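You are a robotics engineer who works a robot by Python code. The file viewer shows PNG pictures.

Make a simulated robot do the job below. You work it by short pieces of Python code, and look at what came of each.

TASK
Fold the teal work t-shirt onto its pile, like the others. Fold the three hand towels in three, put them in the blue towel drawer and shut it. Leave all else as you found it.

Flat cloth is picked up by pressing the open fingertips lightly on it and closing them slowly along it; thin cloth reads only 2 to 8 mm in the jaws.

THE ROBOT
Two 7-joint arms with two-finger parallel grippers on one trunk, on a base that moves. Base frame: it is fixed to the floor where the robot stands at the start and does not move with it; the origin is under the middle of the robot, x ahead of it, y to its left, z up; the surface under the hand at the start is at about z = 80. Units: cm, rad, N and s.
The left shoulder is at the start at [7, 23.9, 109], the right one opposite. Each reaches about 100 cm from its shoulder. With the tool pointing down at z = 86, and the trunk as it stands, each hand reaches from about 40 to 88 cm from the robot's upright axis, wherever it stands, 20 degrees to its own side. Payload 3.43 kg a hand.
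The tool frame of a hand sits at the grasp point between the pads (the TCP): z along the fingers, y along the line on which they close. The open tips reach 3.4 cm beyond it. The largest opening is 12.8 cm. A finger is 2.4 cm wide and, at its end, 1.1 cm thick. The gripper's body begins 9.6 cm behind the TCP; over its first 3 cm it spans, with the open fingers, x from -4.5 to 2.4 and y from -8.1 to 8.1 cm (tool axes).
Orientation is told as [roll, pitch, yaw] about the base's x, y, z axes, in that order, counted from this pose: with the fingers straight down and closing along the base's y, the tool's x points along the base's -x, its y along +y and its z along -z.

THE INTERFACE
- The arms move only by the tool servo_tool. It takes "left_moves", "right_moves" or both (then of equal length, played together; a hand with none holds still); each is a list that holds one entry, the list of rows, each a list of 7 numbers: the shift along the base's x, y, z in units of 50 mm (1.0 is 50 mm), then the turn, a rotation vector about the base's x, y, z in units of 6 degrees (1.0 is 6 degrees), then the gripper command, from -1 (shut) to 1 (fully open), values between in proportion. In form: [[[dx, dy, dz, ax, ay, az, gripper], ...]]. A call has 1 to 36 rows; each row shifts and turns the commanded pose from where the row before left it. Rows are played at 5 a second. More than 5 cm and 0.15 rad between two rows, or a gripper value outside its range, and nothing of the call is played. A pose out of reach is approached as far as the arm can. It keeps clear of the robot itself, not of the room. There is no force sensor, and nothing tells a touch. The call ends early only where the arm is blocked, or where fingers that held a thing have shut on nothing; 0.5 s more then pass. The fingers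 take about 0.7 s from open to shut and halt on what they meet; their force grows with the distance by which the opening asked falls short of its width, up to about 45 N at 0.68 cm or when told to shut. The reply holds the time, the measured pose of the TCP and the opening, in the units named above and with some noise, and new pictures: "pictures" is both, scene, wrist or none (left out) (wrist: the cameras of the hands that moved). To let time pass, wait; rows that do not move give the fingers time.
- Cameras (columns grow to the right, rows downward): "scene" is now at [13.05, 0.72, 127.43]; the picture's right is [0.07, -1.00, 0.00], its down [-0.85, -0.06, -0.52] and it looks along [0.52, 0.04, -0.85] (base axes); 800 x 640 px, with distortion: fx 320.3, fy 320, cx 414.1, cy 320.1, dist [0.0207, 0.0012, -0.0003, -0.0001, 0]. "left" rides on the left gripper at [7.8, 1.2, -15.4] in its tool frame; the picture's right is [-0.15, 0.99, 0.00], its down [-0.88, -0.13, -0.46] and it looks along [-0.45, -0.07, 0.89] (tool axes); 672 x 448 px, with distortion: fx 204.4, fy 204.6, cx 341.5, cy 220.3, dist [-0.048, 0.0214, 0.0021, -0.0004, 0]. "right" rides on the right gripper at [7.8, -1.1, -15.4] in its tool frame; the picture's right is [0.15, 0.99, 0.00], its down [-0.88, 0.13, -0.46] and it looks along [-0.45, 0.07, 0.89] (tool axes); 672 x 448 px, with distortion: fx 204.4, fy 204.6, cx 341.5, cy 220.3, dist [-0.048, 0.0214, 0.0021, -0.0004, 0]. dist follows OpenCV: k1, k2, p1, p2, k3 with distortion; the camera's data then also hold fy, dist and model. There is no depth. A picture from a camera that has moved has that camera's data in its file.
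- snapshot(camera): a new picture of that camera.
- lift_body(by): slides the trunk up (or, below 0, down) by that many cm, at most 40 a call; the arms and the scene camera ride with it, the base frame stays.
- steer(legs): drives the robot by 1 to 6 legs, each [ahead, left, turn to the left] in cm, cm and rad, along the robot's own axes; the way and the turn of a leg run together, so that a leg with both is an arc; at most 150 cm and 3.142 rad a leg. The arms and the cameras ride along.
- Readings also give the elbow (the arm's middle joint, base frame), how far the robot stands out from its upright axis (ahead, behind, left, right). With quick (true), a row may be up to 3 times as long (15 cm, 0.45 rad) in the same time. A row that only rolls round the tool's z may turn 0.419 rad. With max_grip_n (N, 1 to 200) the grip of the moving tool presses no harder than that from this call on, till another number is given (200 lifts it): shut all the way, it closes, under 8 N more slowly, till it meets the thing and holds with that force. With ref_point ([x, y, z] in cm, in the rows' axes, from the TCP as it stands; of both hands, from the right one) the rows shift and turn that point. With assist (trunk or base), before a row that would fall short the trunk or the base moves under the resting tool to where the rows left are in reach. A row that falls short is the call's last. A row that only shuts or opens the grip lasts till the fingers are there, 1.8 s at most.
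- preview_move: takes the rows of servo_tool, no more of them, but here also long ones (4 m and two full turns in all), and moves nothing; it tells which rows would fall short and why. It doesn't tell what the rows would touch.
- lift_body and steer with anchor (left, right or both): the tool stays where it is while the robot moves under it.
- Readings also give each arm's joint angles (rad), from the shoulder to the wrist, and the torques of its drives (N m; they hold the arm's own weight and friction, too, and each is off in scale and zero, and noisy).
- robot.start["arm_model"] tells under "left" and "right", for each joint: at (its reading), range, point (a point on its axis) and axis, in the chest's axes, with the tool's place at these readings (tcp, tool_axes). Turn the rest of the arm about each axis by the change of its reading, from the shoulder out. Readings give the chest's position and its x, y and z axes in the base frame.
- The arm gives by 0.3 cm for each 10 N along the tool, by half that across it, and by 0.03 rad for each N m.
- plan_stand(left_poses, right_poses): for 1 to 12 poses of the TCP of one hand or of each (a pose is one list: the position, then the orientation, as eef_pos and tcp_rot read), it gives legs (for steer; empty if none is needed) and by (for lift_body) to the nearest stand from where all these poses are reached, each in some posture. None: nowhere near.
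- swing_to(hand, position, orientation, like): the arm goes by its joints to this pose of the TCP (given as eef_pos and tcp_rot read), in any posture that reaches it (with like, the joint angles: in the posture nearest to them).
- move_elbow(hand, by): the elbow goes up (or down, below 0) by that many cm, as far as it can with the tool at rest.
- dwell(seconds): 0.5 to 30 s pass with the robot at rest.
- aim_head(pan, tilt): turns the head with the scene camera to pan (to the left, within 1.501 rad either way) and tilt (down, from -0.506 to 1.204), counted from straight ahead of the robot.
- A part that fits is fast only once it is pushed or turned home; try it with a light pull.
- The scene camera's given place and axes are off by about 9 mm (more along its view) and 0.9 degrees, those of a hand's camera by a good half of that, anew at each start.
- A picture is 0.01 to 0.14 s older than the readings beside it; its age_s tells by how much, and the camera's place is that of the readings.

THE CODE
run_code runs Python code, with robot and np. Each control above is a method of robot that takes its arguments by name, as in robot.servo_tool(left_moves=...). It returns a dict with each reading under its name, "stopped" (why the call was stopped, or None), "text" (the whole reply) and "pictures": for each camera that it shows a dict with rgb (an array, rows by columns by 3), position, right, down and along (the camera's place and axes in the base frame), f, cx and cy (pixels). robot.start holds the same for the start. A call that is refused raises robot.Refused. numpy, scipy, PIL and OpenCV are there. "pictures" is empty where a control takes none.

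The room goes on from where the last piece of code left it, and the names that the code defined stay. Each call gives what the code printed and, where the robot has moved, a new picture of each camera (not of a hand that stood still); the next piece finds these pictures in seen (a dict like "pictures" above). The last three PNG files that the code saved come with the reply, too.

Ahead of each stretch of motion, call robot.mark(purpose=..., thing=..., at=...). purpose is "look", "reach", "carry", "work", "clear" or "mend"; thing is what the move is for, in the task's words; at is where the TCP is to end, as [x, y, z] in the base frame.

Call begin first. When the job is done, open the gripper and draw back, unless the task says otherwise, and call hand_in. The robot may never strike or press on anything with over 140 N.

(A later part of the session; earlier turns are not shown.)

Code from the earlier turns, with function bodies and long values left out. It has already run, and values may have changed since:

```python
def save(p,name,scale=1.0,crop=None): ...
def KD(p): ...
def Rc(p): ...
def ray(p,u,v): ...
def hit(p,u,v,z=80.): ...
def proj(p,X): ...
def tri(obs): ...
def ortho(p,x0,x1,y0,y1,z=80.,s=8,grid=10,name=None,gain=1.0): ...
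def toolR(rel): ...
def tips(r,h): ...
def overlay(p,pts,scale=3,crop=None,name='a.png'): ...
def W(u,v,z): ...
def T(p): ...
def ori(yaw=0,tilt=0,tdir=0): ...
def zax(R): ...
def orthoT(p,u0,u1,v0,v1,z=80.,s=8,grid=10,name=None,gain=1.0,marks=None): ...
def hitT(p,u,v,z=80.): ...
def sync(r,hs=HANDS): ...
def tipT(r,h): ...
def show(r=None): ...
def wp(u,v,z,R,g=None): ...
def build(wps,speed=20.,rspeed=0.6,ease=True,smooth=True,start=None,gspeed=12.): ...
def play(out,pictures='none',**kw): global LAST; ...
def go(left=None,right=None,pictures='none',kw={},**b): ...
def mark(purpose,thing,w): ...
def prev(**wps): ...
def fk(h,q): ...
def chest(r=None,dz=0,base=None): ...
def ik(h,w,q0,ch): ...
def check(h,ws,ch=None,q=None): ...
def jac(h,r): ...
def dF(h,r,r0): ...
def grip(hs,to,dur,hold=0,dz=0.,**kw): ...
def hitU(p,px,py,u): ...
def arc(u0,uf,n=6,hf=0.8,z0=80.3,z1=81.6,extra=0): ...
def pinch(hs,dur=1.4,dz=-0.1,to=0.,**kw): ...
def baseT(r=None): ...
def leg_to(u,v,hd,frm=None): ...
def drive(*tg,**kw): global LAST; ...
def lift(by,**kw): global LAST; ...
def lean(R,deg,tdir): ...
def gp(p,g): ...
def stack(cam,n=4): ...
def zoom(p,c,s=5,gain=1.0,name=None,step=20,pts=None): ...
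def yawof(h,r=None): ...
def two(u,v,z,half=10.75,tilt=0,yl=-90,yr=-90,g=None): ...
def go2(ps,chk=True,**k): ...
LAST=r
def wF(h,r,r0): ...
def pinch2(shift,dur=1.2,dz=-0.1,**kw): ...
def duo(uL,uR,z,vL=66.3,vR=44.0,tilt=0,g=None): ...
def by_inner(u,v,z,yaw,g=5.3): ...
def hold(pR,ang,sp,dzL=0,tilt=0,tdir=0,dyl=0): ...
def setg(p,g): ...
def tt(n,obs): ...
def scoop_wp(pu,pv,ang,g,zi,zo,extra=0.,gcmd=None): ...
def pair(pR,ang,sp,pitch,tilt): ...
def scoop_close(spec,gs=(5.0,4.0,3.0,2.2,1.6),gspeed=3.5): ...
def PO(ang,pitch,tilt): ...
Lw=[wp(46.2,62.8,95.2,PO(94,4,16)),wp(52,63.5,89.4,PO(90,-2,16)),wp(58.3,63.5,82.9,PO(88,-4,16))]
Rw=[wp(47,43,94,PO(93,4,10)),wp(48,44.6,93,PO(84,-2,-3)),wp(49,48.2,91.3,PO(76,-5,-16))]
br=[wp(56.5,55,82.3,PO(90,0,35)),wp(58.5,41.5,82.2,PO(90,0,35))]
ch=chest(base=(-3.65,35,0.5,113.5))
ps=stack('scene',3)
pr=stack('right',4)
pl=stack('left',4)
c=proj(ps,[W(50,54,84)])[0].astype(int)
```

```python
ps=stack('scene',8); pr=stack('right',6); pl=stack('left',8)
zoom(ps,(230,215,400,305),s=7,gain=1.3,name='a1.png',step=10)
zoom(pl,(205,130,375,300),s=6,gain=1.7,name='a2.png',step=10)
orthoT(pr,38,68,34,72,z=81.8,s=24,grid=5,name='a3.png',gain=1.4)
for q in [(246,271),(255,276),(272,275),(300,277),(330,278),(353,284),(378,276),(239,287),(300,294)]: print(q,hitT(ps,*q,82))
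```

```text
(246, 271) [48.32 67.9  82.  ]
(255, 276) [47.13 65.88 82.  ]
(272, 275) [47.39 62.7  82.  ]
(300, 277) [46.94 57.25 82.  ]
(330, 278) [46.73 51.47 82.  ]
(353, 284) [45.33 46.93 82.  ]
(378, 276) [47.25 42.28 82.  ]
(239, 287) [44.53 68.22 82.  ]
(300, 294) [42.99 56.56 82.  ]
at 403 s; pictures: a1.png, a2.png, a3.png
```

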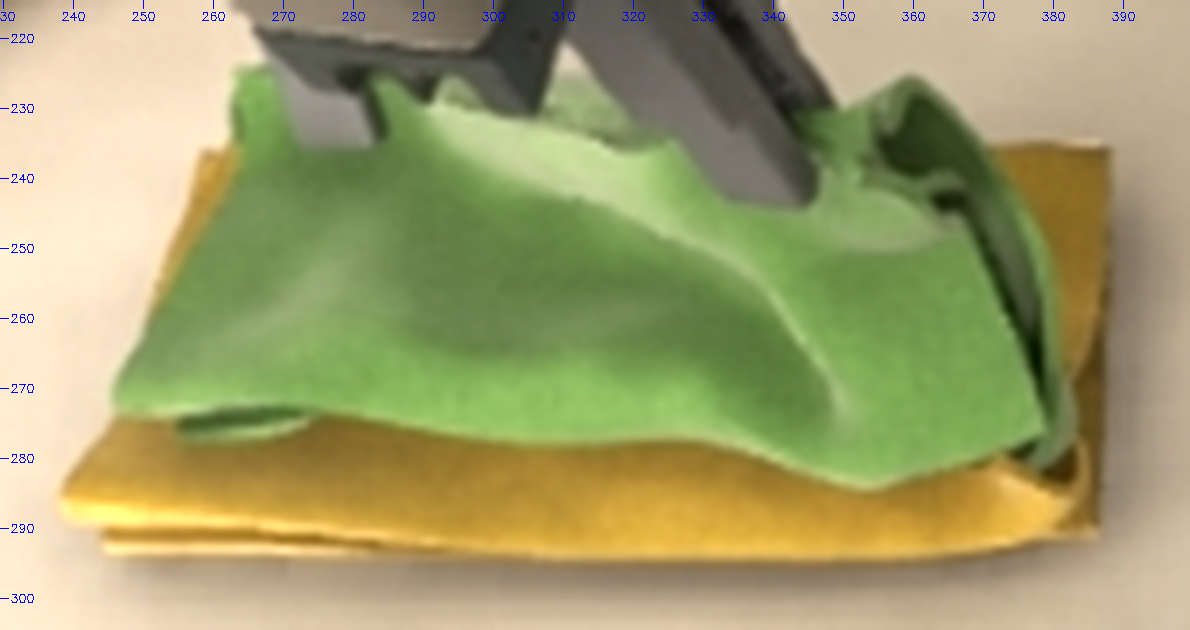

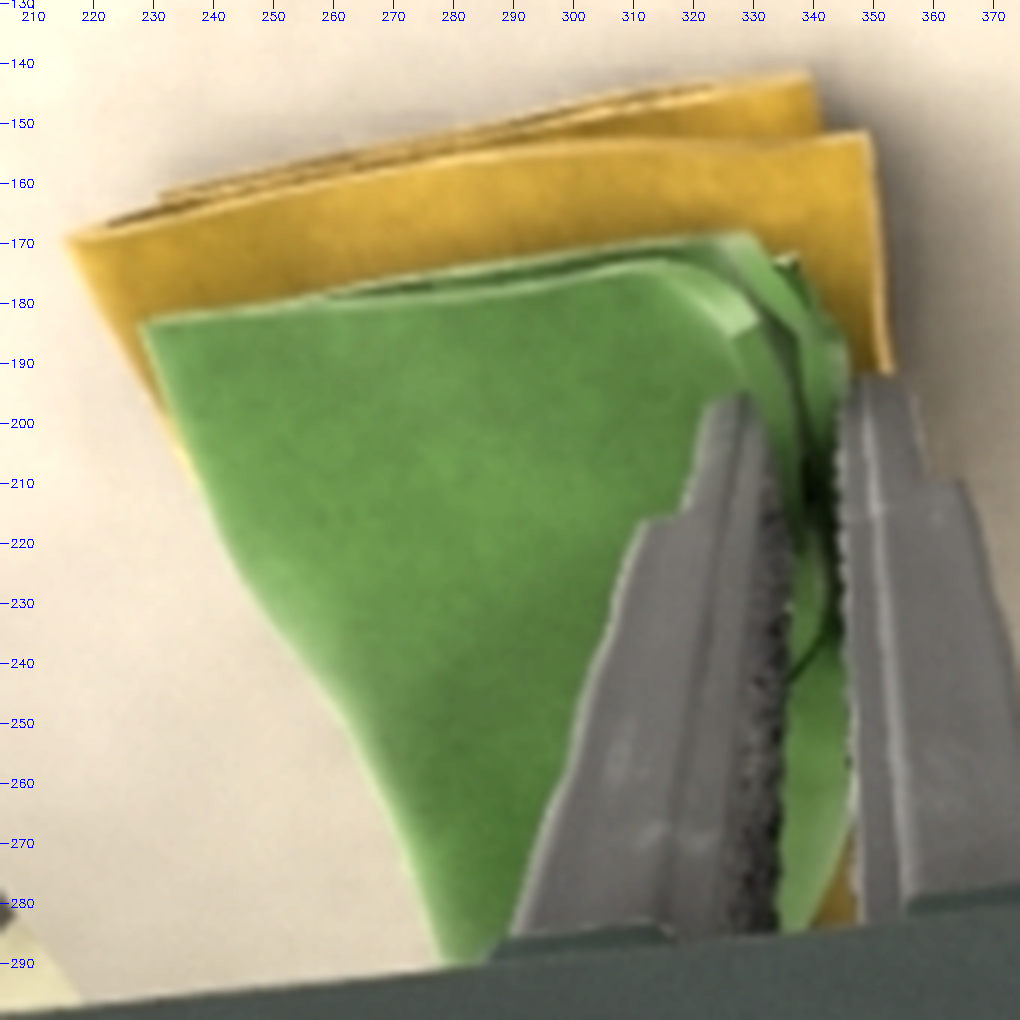

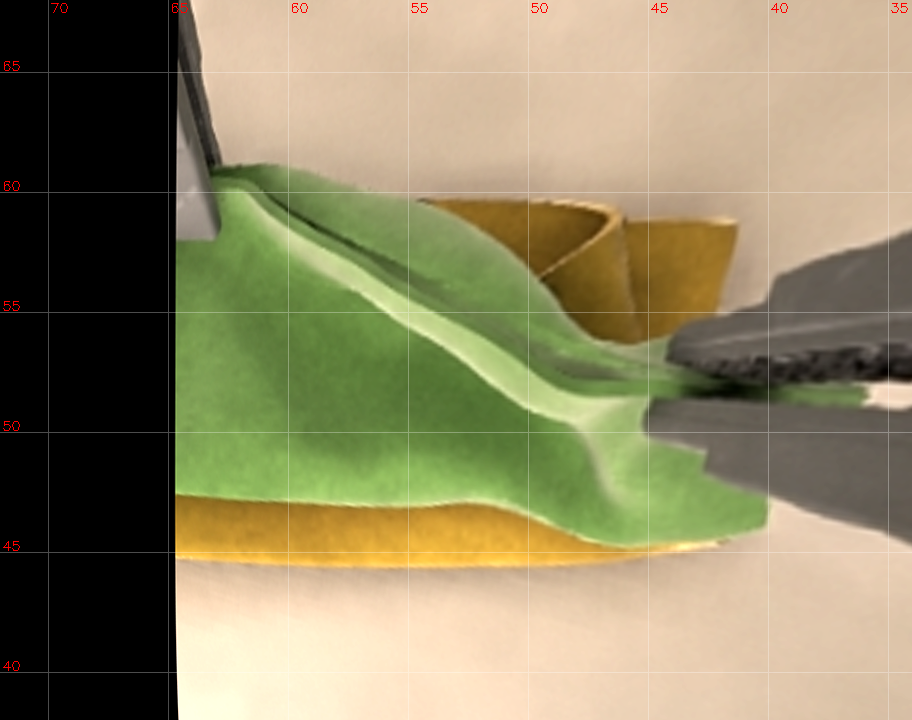

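```python
ws=[wp(59.2,63.5,83.0,PO(88,-4,16),2.8),wp(61.0,63.3,85.2,PO(89,-2,20),2.8),wp(63.0,59.5,87.0,PO(90,0,30),1.2),wp(61.5,54.5,84.5,PO(90,0,35),0.4)]
q=prev(left=ws+br[1:])
mark('mend','yellow hand towel',br[0])
r=go(left=ws,speed=[5.,8.,10.,10.],gspeed=5.)
show()
ps=stack('scene',3); pr=stack('right',4); pl=stack('left',6)
zoom(pl,(150,60,470,300),s=3,gain=1.7,name='a2.png')
orthoT(pr,38,68,34,72,z=81.8,s=24,grid=5,name='a3.png',gain=1.4)
c=proj(ps,[W(50,54,84)])[0].astype(int); zoom(ps,(c[0]-110,c[1]-90,c[0]+110,c[1]+60),s=5,gain=1.3,name='a1.png')
```

```text
left hand would fall short: row 5 (row 5: the arm would meet the other arm; short by 12.1 cm and 0.0 rad; the last pose is in reach with the trunk moved by -20.0 cm; with assist the robot looks for a place from which the rows are in reach)
t 406.7 stopped None base [0.49, 34.99, -0.104] chest z 113.57
  left tip [61.53 54.57 84.48] err [ 0.04  0.06 -0.03] gap 1.03 q [1.613, 0.239, -1.986, 0.752, 2.169, -1.874, -1.103] elb [ 45.71  66.33 114.1 ]
  right tip [48.96 48.22 91.27] err [-0.04  0.01 -0.03] gap 0.73 q [1.965, -0.138, -1.878, 1.688, -1.435, 1.375, 0.421] elb [ 42.49  20.23 128.8 ]
at 407 s; pictures: scene, left, a2.png, a3.png, a1.png
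```

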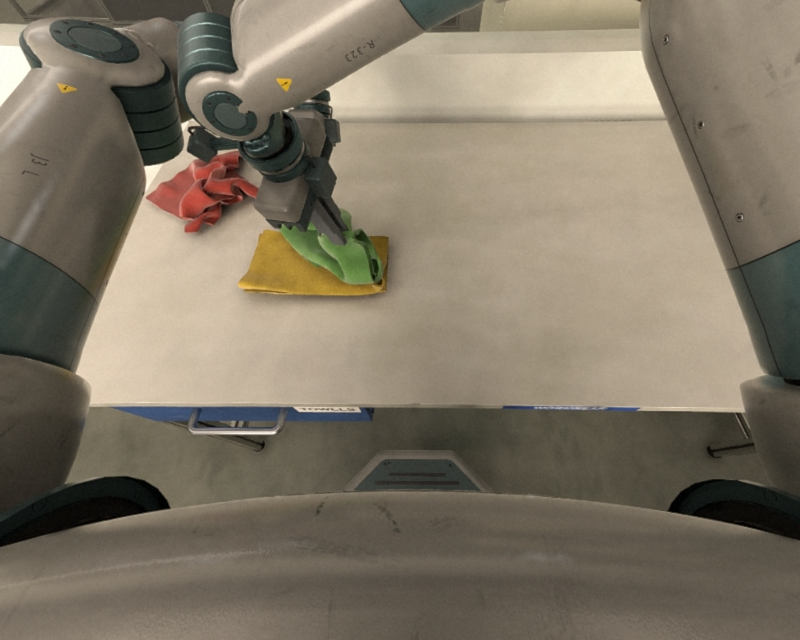

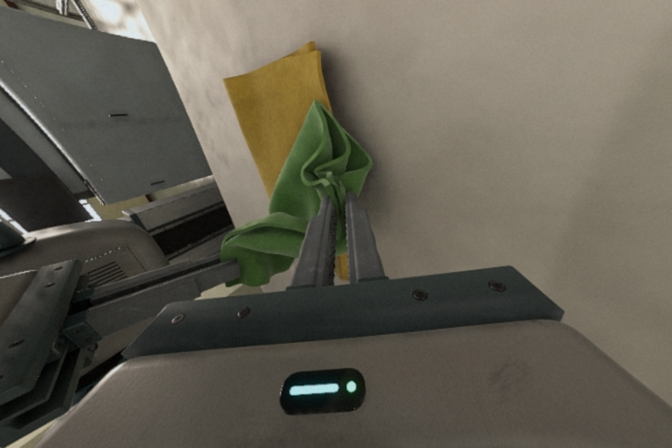

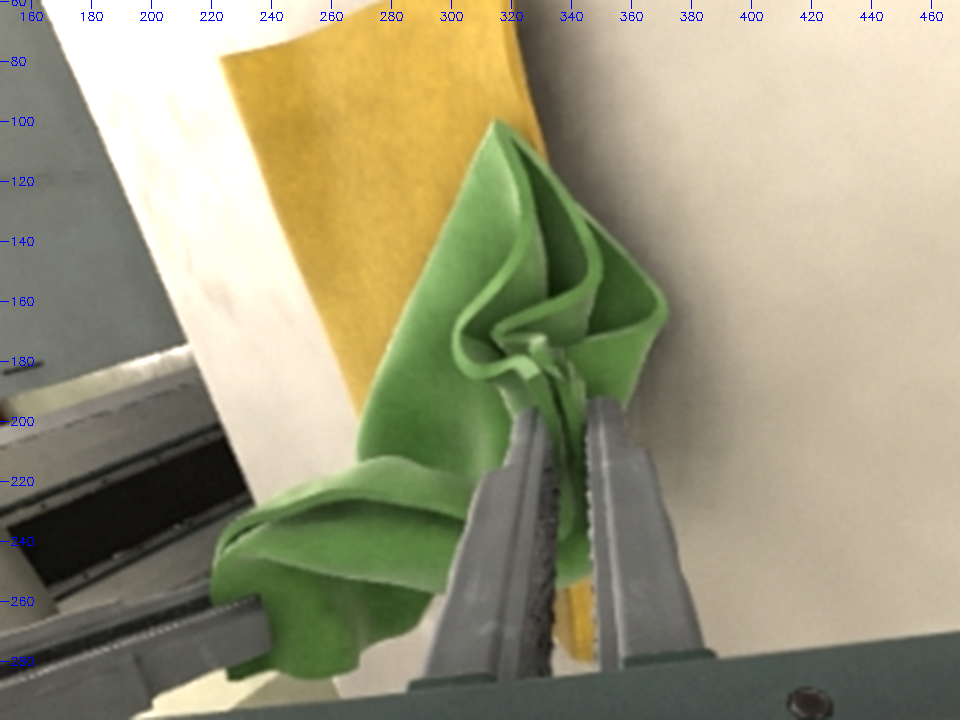

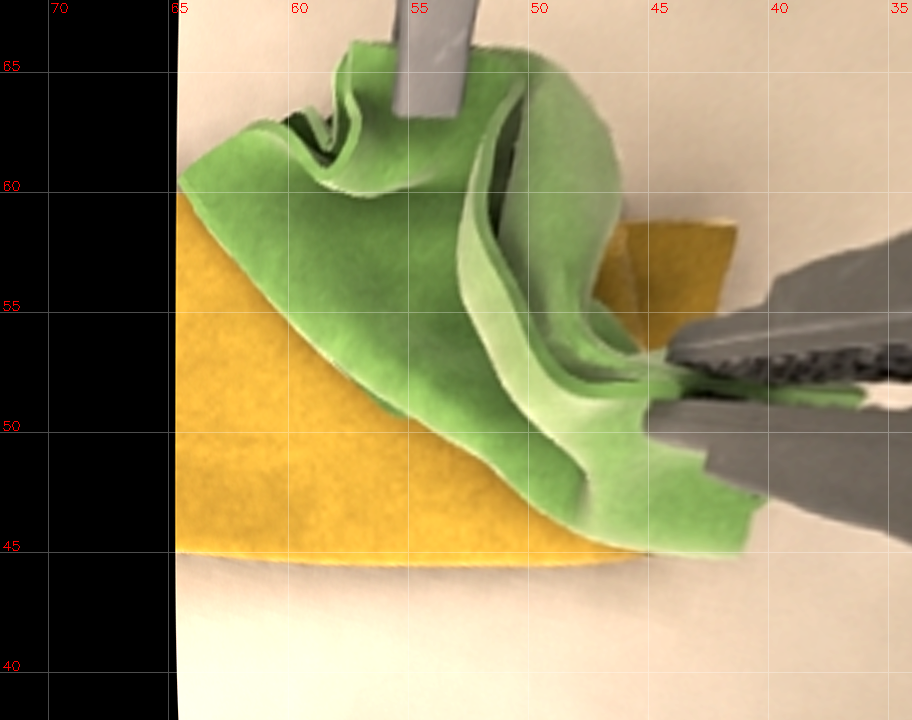

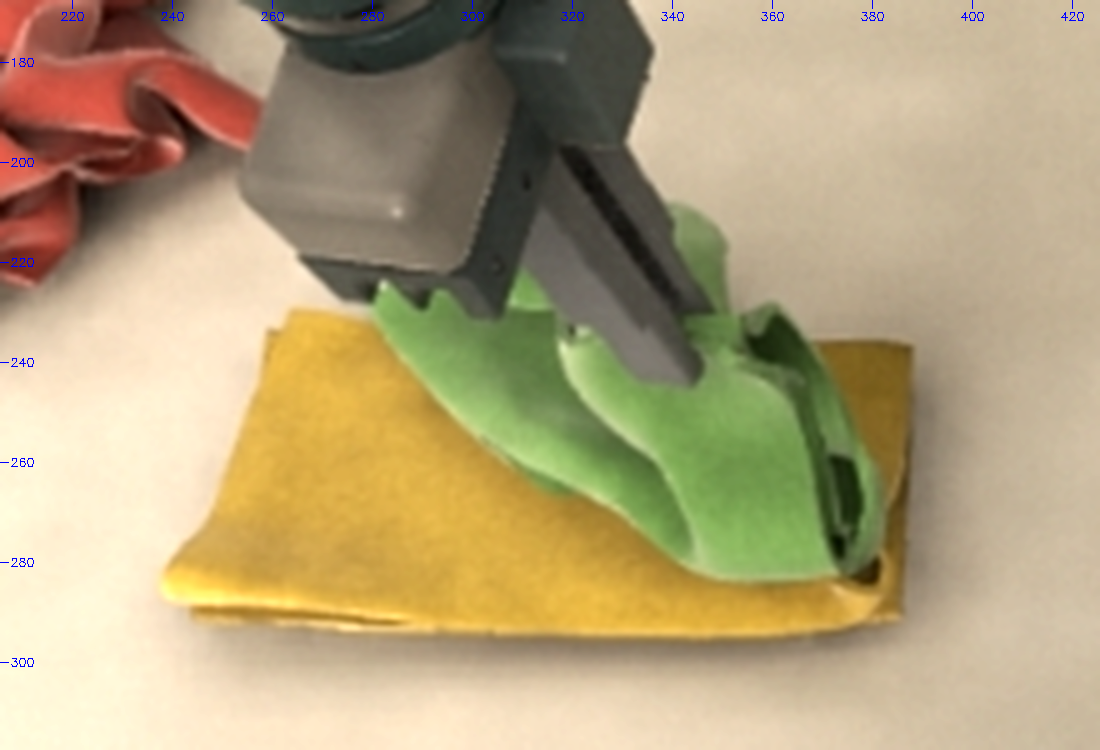

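```python
Lw=[wp(59,58,90.5,PO(90,0,26),0.),wp(51,61.3,95.5,PO(93,5,18),0.),wp(43.5,61.5,96.6,PO(98,8,16),0.)]
Rw=[wp(48.5,46,92.6,PO(82,-2,-6),0.),wp(47.6,43,93.8,PO(92,4,8),0.),wp(46.3,41.9,94,PO(98,8,16),0.)]
mark('mend','green hand towel',Lw[-1])
r=go2(list(zip(Lw,Rw)),speed=12.)
show()
ps=stack('scene',4); pr=stack('right',4); pl=stack('left',4)
zoom(pl,(260,100,500,300),s=4,gain=1.7,name='a2.png')
zoom(pr,(260,0,520,280),s=4,gain=1.4,name='a3.png')
c=proj(ps,[W(48,54,86)])[0].astype(int); zoom(ps,(c[0]-120,c[1]-80,c[0]+110,c[1]+60),s=5,gain=1.3,name='a1.png')
```

```text
t 410.1 stopped None base [0.49, 34.99, -0.104] chest z 113.6
  left tip [43.36 61.53 96.56] err [-0.11  0.04 -0.05] gap 0.95 q [2.084, 0.766, -2.026, 1.969, 2.096, -1.59, -0.347] elb [ 32.68  86.66 128.6 ]
  right tip [46.34 41.97 94.  ] err [0.05 0.06 0.  ] gap 0.73 q [1.772, 0.185, -1.674, 1.616, -1.07, 1.45, -0.347] elb [ 45.36   6.56 121.8 ]
at 411 s; pictures: scene, right, left, a2.png, a3.png, a1.png
```

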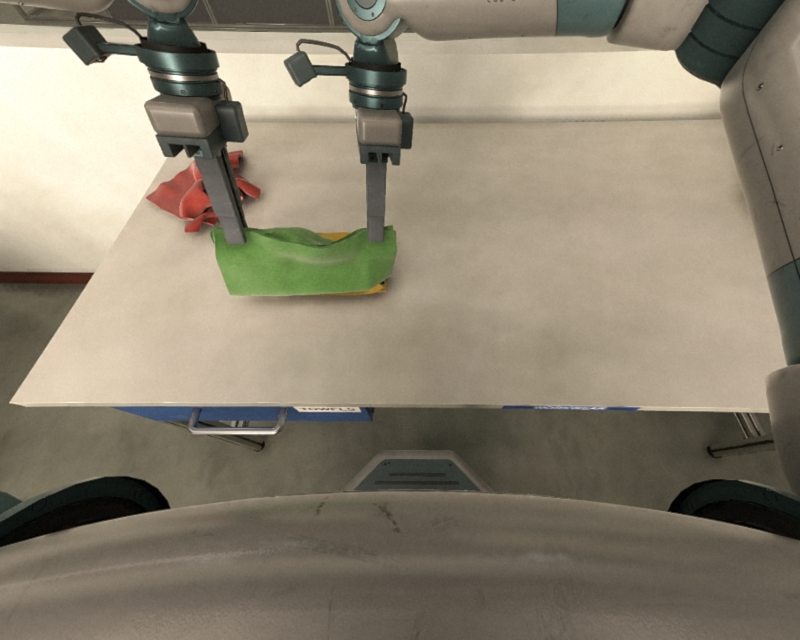

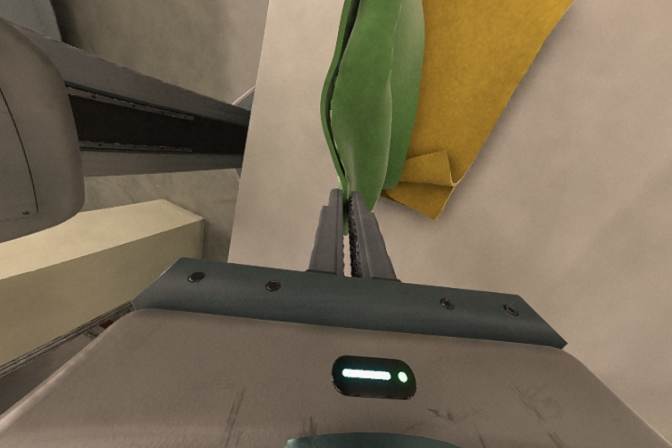

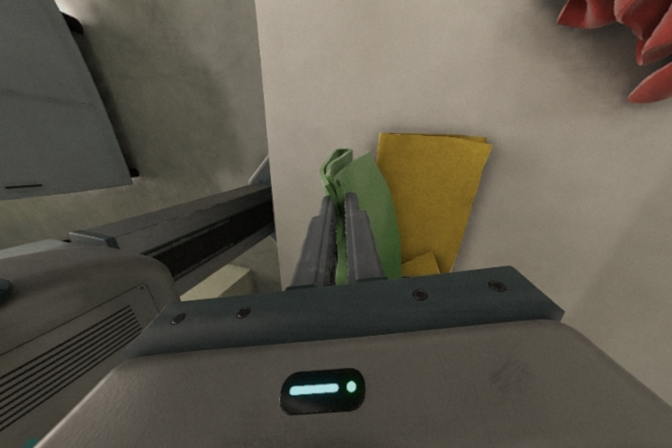

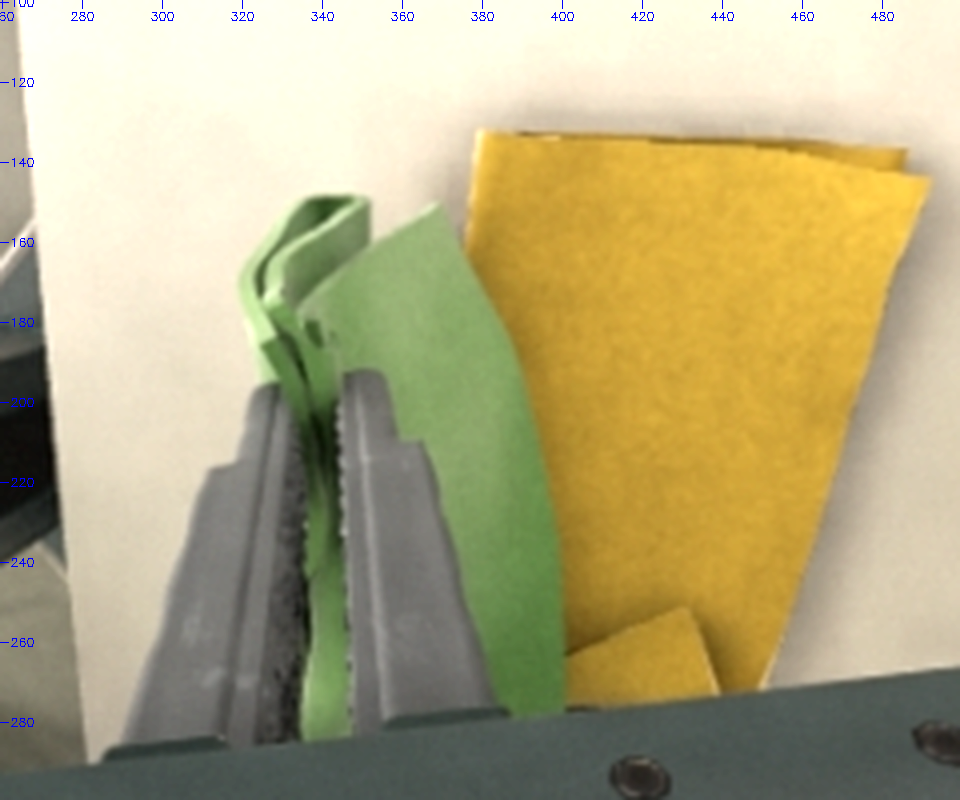

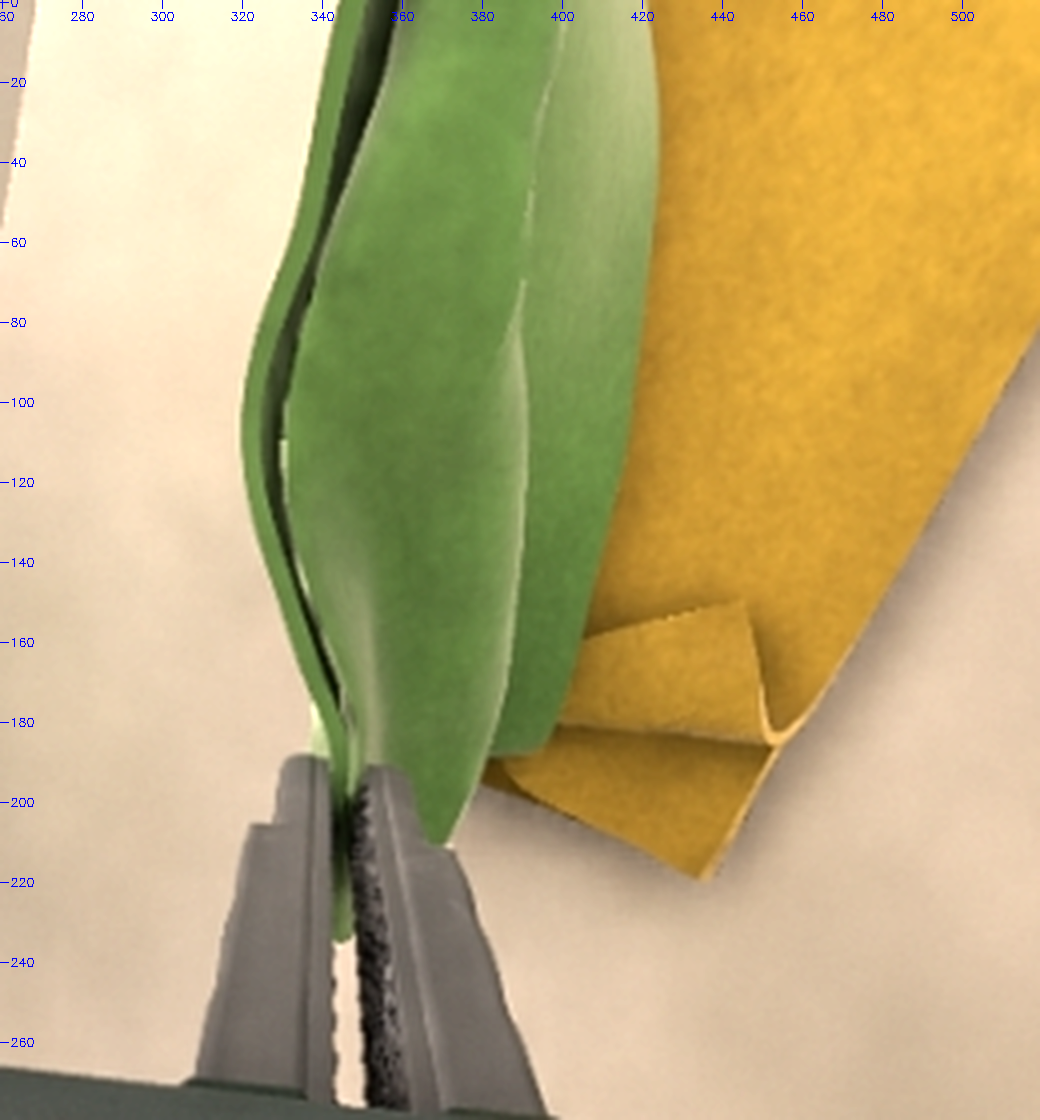

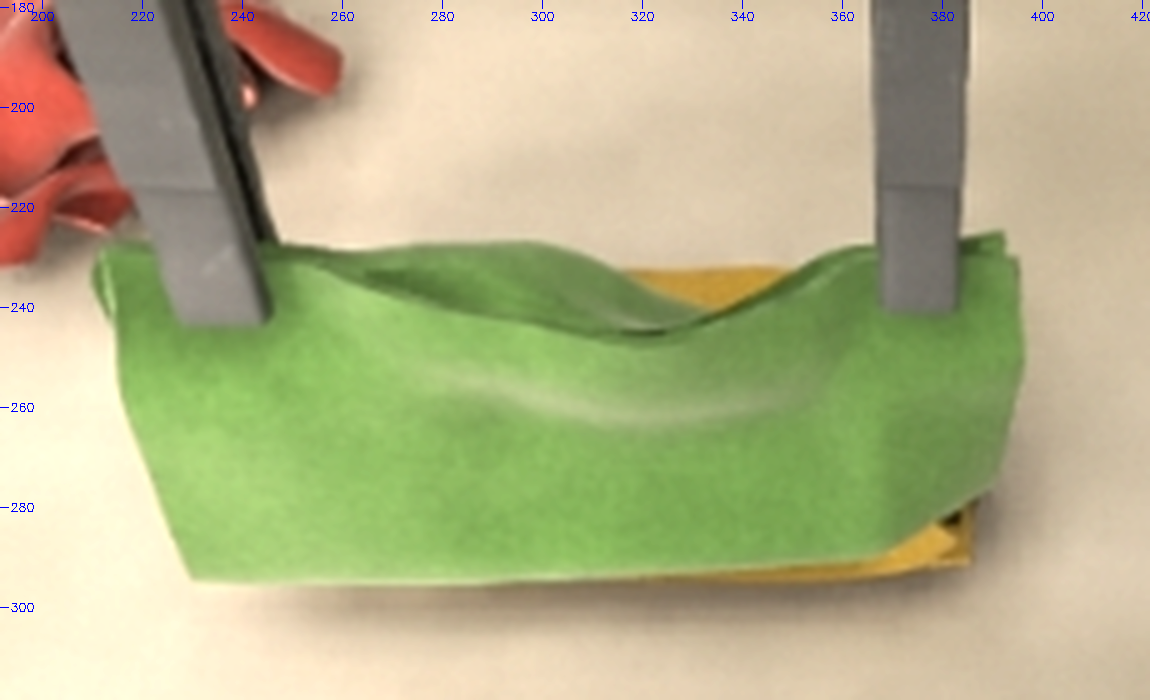

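```python
tt('corner',[(pr,446,149),(pl,431,251)])
for n,q in dict(corner=(446,149),foldfar=(454,185),foldmid=(400,181),Mcorner=(435,219),edge=(405,159)).items(): print(n,hitT(pr,*q,81.7))
Lw=[wp(45.6,62.8,94.8,PO(94,4,16)),wp(51.3,63.6,89.2,PO(90,-2,16)),wp(57.5,63.8,82.9,PO(88,-4,16))]
Rw=[wp(46.6,42.8,94,PO(94,4,10)),wp(47.3,44,93,PO(86,0,-3)),wp(48,47.5,91.3,PO(80,0,-16))]
br=[wp(57.3,54,82.2,PO(90,-15,28)),wp(59,41.5,82.2,PO(90,-15,28))]
for b in [(-3.3,58,-15,113.5),(-3.3,62,-10,113.5),(-3.3,66,-15,113.5)]:
    print(b); ch=chest(base=b)
    check('left',[Lw[0],Lw[2]]+br,ch); check('right',[Rw[0],Rw[2],wp(59.5,43.3,83,PO(90,0,16))],ch)
print(LAST['text'][-1500:])
```

```text
corner [55.1  50.94 82.84] [0.17, 0.17]
corner [55.48 51.08 81.7 ]
foldfar [58.6  47.06 81.7 ]
foldmid [51.5  44.96 81.7 ]
Mcorner [58.44 41.61 81.7 ]
edge [50.92 48.07 81.7 ]
(-3.3, 58, -15, 113.5)
left [45.6 62.8 94.8] err 0.0 [ 2.03  0.66 -2.    1.98  2.14 -1.4  -0.08] elbow [ 47.  94. 128.]
left [57.5 63.8 82.9] err 0.0 [ 1.77  0.66 -2.03  1.62  2.02 -1.3  -0.54] elbow [ 49.  93. 120.]
left [57.3 54.  82.2] err 0.0 [ 1.61  0.51 -1.89  1.34  2.25 -1.36 -0.71] elbow [ 51.  87. 114.]
left [59.  41.5 82.2] err 0.0 [ 1.57  0.21 -1.86  0.99  2.29 -1.42 -0.73] elbow [ 52.  74. 113.]
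right [46.6 42.8 94. ] err 0.0 [ 1.8   0.31 -1.71  1.7  -1.17  1.51 -0.56] elbow [ 33.  13. 123.]
right [48.  47.5 91.3] err 0.0 [ 1.8   0.23 -1.73  2.02 -1.69  1.42  0.15] elbow [ 35.  16. 123.]
right [59.5 43.3 83. ] err 0.0 [ 1.52  0.01 -1.63  0.96 -1.39  1.71 -0.88] elbow [ 39.  25. 111.]
(-3.3, 62, -10, 113.5)
left [45.6 62.8 94.8] err 0.0 [ 1.99  0.45 -1.95  1.85  2.17 -1.39 -0.1 ] elbow [ 46.  94. 129.]
left [57.5 63.8 82.9] err 0.0 [ 1.74  0.45 -1.99  1.49  2.05 -1.32 -0.55] elbow [ 49.  93. 119.]
left [57.3 54.  82.2] err 0.0 [ 1.58  0.3  -1.85  1.16  2.25 -1.41 -0.73] elbow [ 50.  86. 113.]
left [59.  41.5 82.2] err 0.0 [ 1.52 -0.06 -1.82  0.66  2.28 -1.53 -0.82] elbow [ 48.  71. 111.]
right [46.6 42.8 94. ] err 0.0 [ 1.81  0.51 -1.72  1.8  -1.18  1.53 -0.56] elbow [ 33.  13. 122.]
right [48.  47.5 91.3] err 0.0 [ 1.79  0.43 -1.72  2.13 -1.71  1.45  0.15] elbow [ 35.  16. 122.]
right [59.5 43.3 83. ] err 0.0 [ 1.53  0.22 -1.63  1.12 -1.39  1.7  -0.84] elbow [ 40.  23. 112.]
(-3.3, 66, -15, 113.5)
left [45.6 62.8 94.8] err 0.0 [ 2.    0.47 -1.96  1.86  2.18 -1.36 -0.03] elbow [ 49.  94. 129.]
left [57.5 63.8 82.9] err 0.0 [ 1.75  0.49 -2.    1.52  2.05 -1.29 -0.48] elbow [ 51.  94. 119.]
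left [57.3 54.  82.2] err 0.0 [ 1.58  0.34 -1.86  1.2   2.25 -1.37 -0.67] elbow [ 52.  88. 113.]
left [59.  41.5 82.2] err 0.0 [ 1.53 -0.02 -1.83  0.67  2.29 -1.5  -0.77] elbow [ 49.  72. 111.]
right [46.6 42.8 94. ] err 0.0 [ 1.8   0.47 -1.72  1.73 -1.19  1.55 -0.68] elbow [ 30.  15. 122.]
right [48.  47.5 91.3] err 0.0 [ 1.77  0.42 -1.71  2.09 -1.71  1.44  0.02] elbow [ 31.  17. 121.]
right [59.5 43.3 83. ] err 0.0 [ 1.52  0.14 -1.63  1.   -1.42  1.73 -0.97] elbow [ 37.  27. 111.]
time: 410.1
left_eef_pos: [50.63, 56.15, 99.79]
left_tcp_rot: [-0.286, 0.14, -1.538]
left_finger_gap: 0.95
left_joint angles: [2.084, 0.766, -2.026, 1.969, 2.096, -1.59, -0.347]
left_joint torques: [23.98, -4.62, 6.57, -0.76, 0.15, -0.31, 0.06]
left_elbow: [41.7, 82.7, 128.6]
right_eef_pos: [51.49, 36.38, 97.24]
right_tcp_rot: [-0.279, 0.141, -1.538]
right_finger_gap: 0.73
right_joint angles: [1.772, 0.185, -1.674, 1.616, -1.07, 1.45, -0.347]
right_joint torques: [37.77, 1.49, 8.73, 0.09, -0.16, -0.03, -0.24]
right_elbow: [45.8, 1.7, 121.8]
left joints allow a turn about the tool's z of: [2.793, -3.491]
right joints allow a turn about the tool's z of: [4.014, -2.793]
trunk travel left (down, up): [-61.7, 32.3]
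robot x, y, heading: [0.49, 34.99, -0.104]
stands out: [63.0, 30.0, 60.0, 35.0]
chest position: [0.62, 35.37, 113.6]
chest axes: [[0.9945, -0.1049, -0.0045], [0.1049, 0.9945, -0.0013], [0.0046, 0.0008, 1.0]]
head pan, tilt: [0.0, 1.051]
at 411 s; pictures: none, as the robot has not moved
```

```python
mark('carry','green hand towel',Lw[-1])
r=drive((-3.6,58,-15),anchor='both'); show()
r=go2(list(zip(Lw,Rw)),speed=9.)
show()
ps=stack('scene',4); pr=stack('right',4); pl=stack('left',4)
zoom(pl,(150,80,470,300),s=3,gain=1.7,name='a2.png')
orthoT(pr,38,68,34,72,z=81.8,s=24,grid=5,name='a3.png',gain=1.4)
c=proj(ps,[W(50,54,84)])[0].astype(int); zoom(ps,(c[0]-110,c[1]-90,c[0]+110,c[1]+60),s=5,gain=1.3,name='a1.png')
```

```text
base [ -3.68  58.5  -14.87] None
t 416.1 stopped None base [2.56, 58.56, -0.366] chest z 113.66
  left tip [43.6  61.9  96.58] err [0. 0. 0.] gap 0.95 q [2.072, 0.592, -1.984, 2.002, 2.197, -1.421, 0.066] elb [ 46.89  92.   130.4 ]
  right tip [46.5  42.3  93.98] err [0. 0. 0.] gap 0.73 q [1.751, 0.328, -1.66, 1.627, -1.107, 1.599, -0.709] elb [ 33.54  12.74 120.8 ]
t 419.9 stopped None base [2.56, 58.56, -0.366] chest z 113.59
  left tip [57.44 63.77 82.98] err [-0.05 -0.02  0.08] gap 0.95 q [1.77, 0.658, -2.007, 1.637, 2.005, -1.314, -0.506] elb [ 49.4   93.88 119.3 ]
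  right tip [48.03 47.62 91.22] err [ 0.03  0.11 -0.08] gap 0.73 q [1.871, 0.234, -1.792, 2.046, -1.665, 1.342, 0.166] elb [ 34.24  16.53 125.5 ]
at 420 s; pictures: scene, right, left, a2.png, a3.png, a1.png
```

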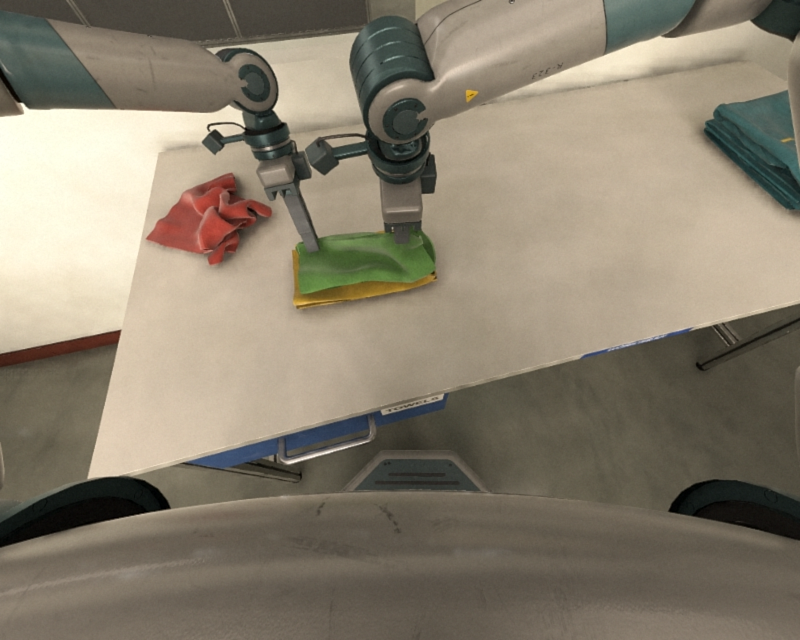

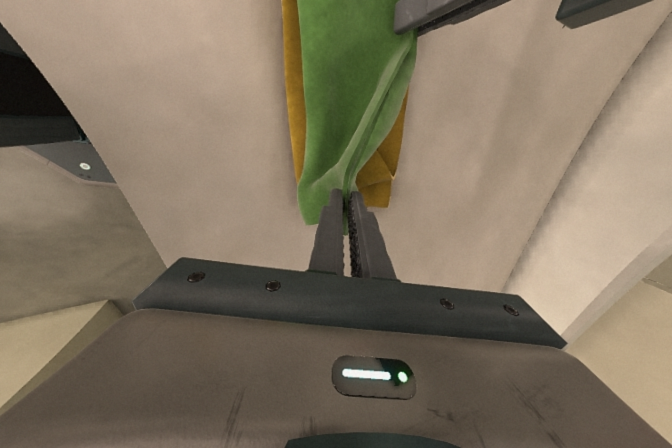

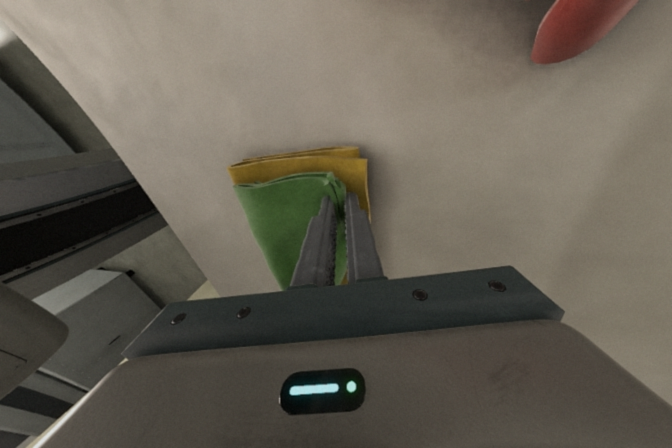

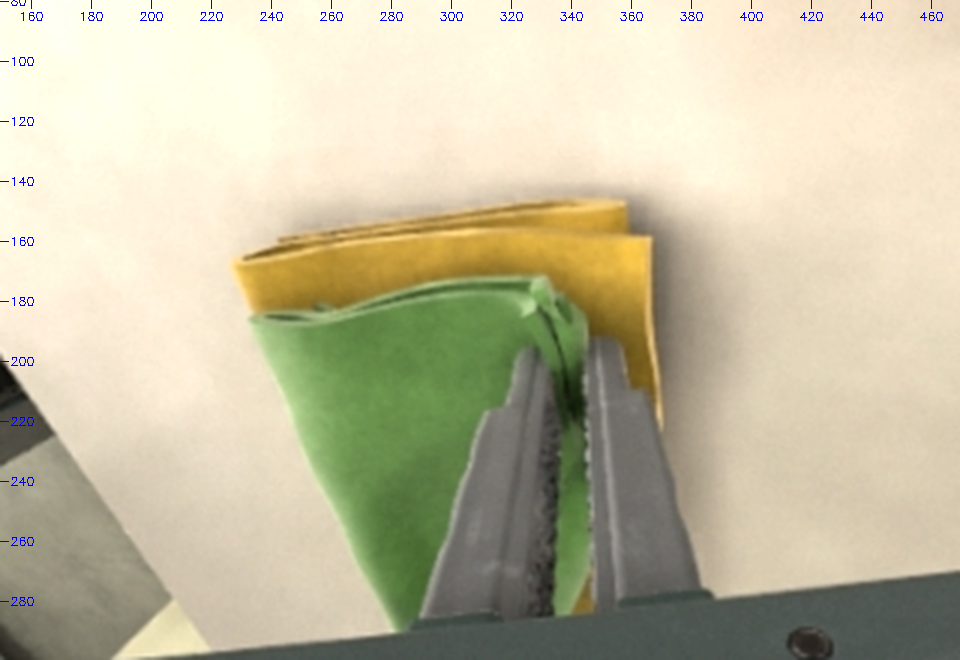

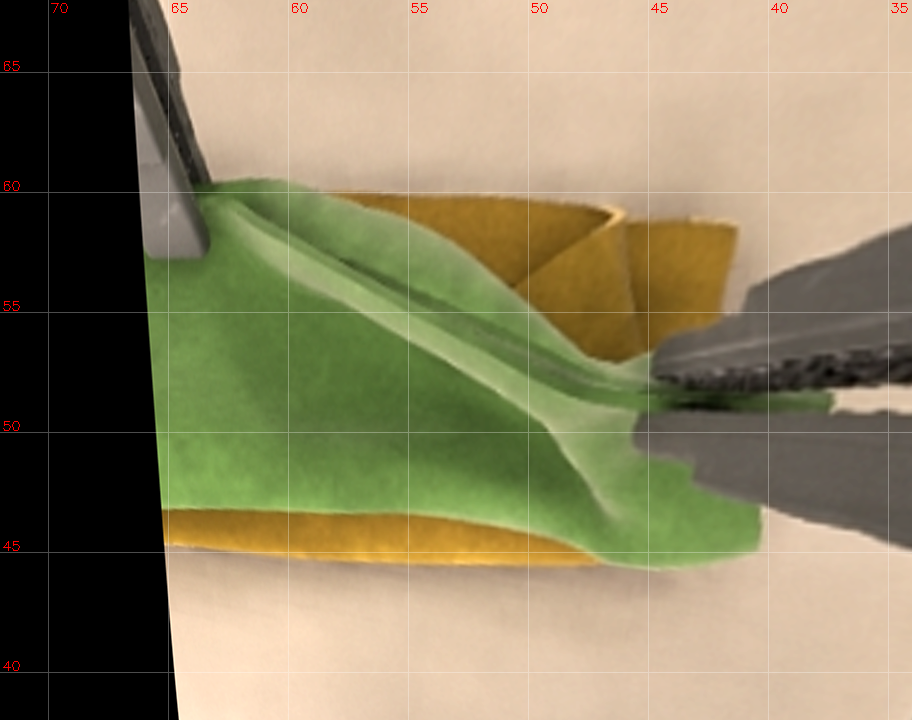

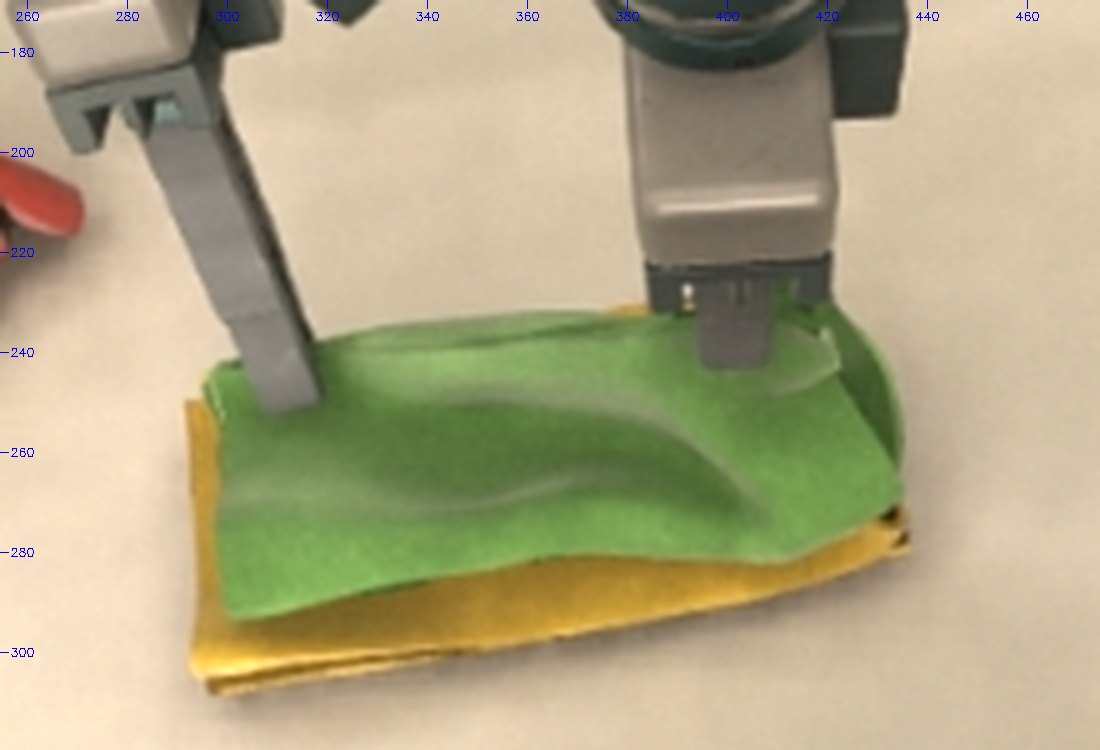

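```python
pl=stack('left',12); ps=stack('scene',12)
zoom(pl,(222,145,352,225),s=9,gain=1.8,name='a2.png',step=10)
zoom(ps,(285,225,445,315),s=7,gain=1.4,name='a1.png',step=10)
for q in [(233,186),(257,181),(262,183),(229,167),(330,173)]: print(q,hitT(pl,*q,82.3))
for q in [(301,293),(298,268),(345,271),(378,262),(340,285)]: print(q,hitT(ps,*q,83))
```

```text
(233, 186) [44.32 66.64 82.3 ]
(257, 181) [47.99 66.91 82.3 ]
(262, 183) [48.54 66.62 82.3 ]
(229, 167) [45.03 68.86 82.3 ]
(330, 173) [56.71 66.9  82.3 ]
(301, 293) [46.3  66.75 83.  ]
(298, 268) [52.32 66.76 83.  ]
(345, 271) [49.28 58.17 83.  ]
(378, 262) [49.82 51.61 83.  ]
(340, 285) [46.26 59.59 83.  ]
at 420 s; pictures: a2.png, a1.png
```

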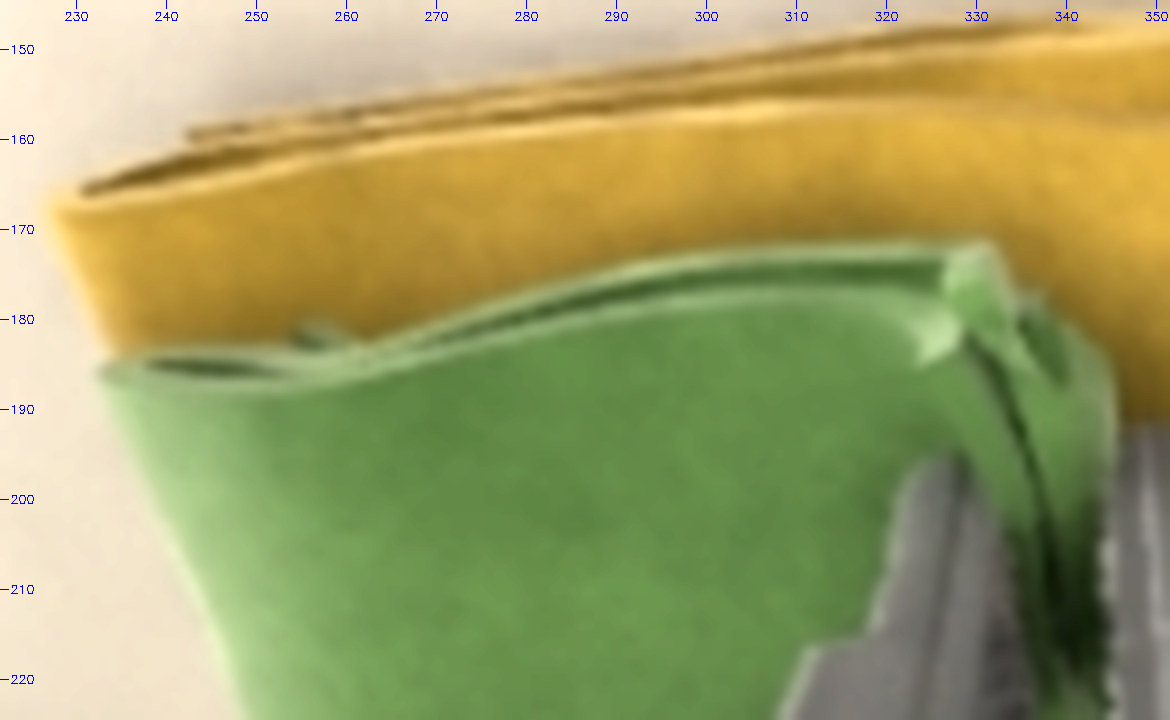

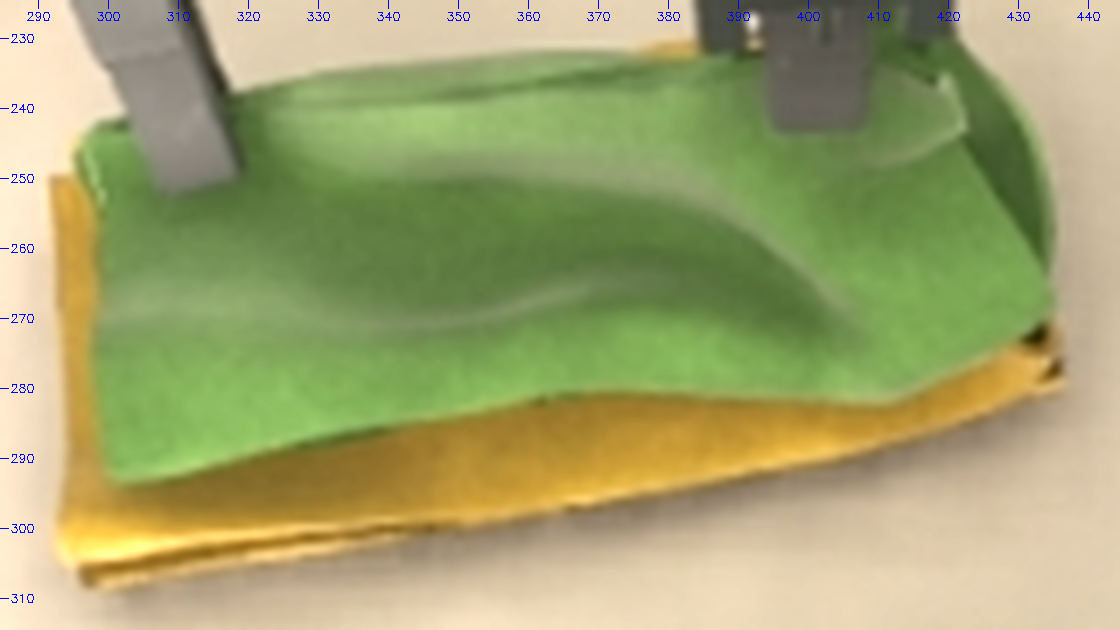

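```python
ws=[wp(59.7,63.8,82.7,PO(88,-4,16),5.6),wp(60.6,63.5,83.6,PO(88,-4,16),6.0),wp(62.5,62,88.0,PO(90,-8,22),6.0)]
q=prev(left=ws+[wp(62,55,85,PO(90,-15,28))]+br)
mark('clear','green hand towel',ws[-1])
r=go(left=ws,speed=[4.,3.,9.],gspeed=7.)
show()
ps=stack('scene',4); pr=stack('right',4); pl=stack('left',4)
zoom(pl,(150,80,470,300),s=3,gain=1.7,name='a2.png')
orthoT(pr,38,68,34,72,z=81.8,s=24,grid=5,name='a3.png',gain=1.4)
zoom(ps,(275,205,455,325),s=6,gain=1.4,name='a1.png',step=10)
```

```text
every row is in reach
t 423.3 stopped None base [2.56, 58.56, -0.366] chest z 113.57
  left tip [62.61 61.98 87.94] err [ 0.11 -0.02 -0.06] gap 5.94 q [1.752, 0.585, -1.925, 1.321, 2.175, -1.489, -0.703] elb [ 50.45  90.67 119.3 ]
  right tip [48.   47.53 91.31] err [0.   0.02 0.01] gap 0.7 q [1.873, 0.236, -1.791, 2.046, -1.66, 1.344, 0.162] elb [ 34.24  16.53 125.6 ]
at 423 s; pictures: scene, left, a2.png, a3.png, a1.png
```

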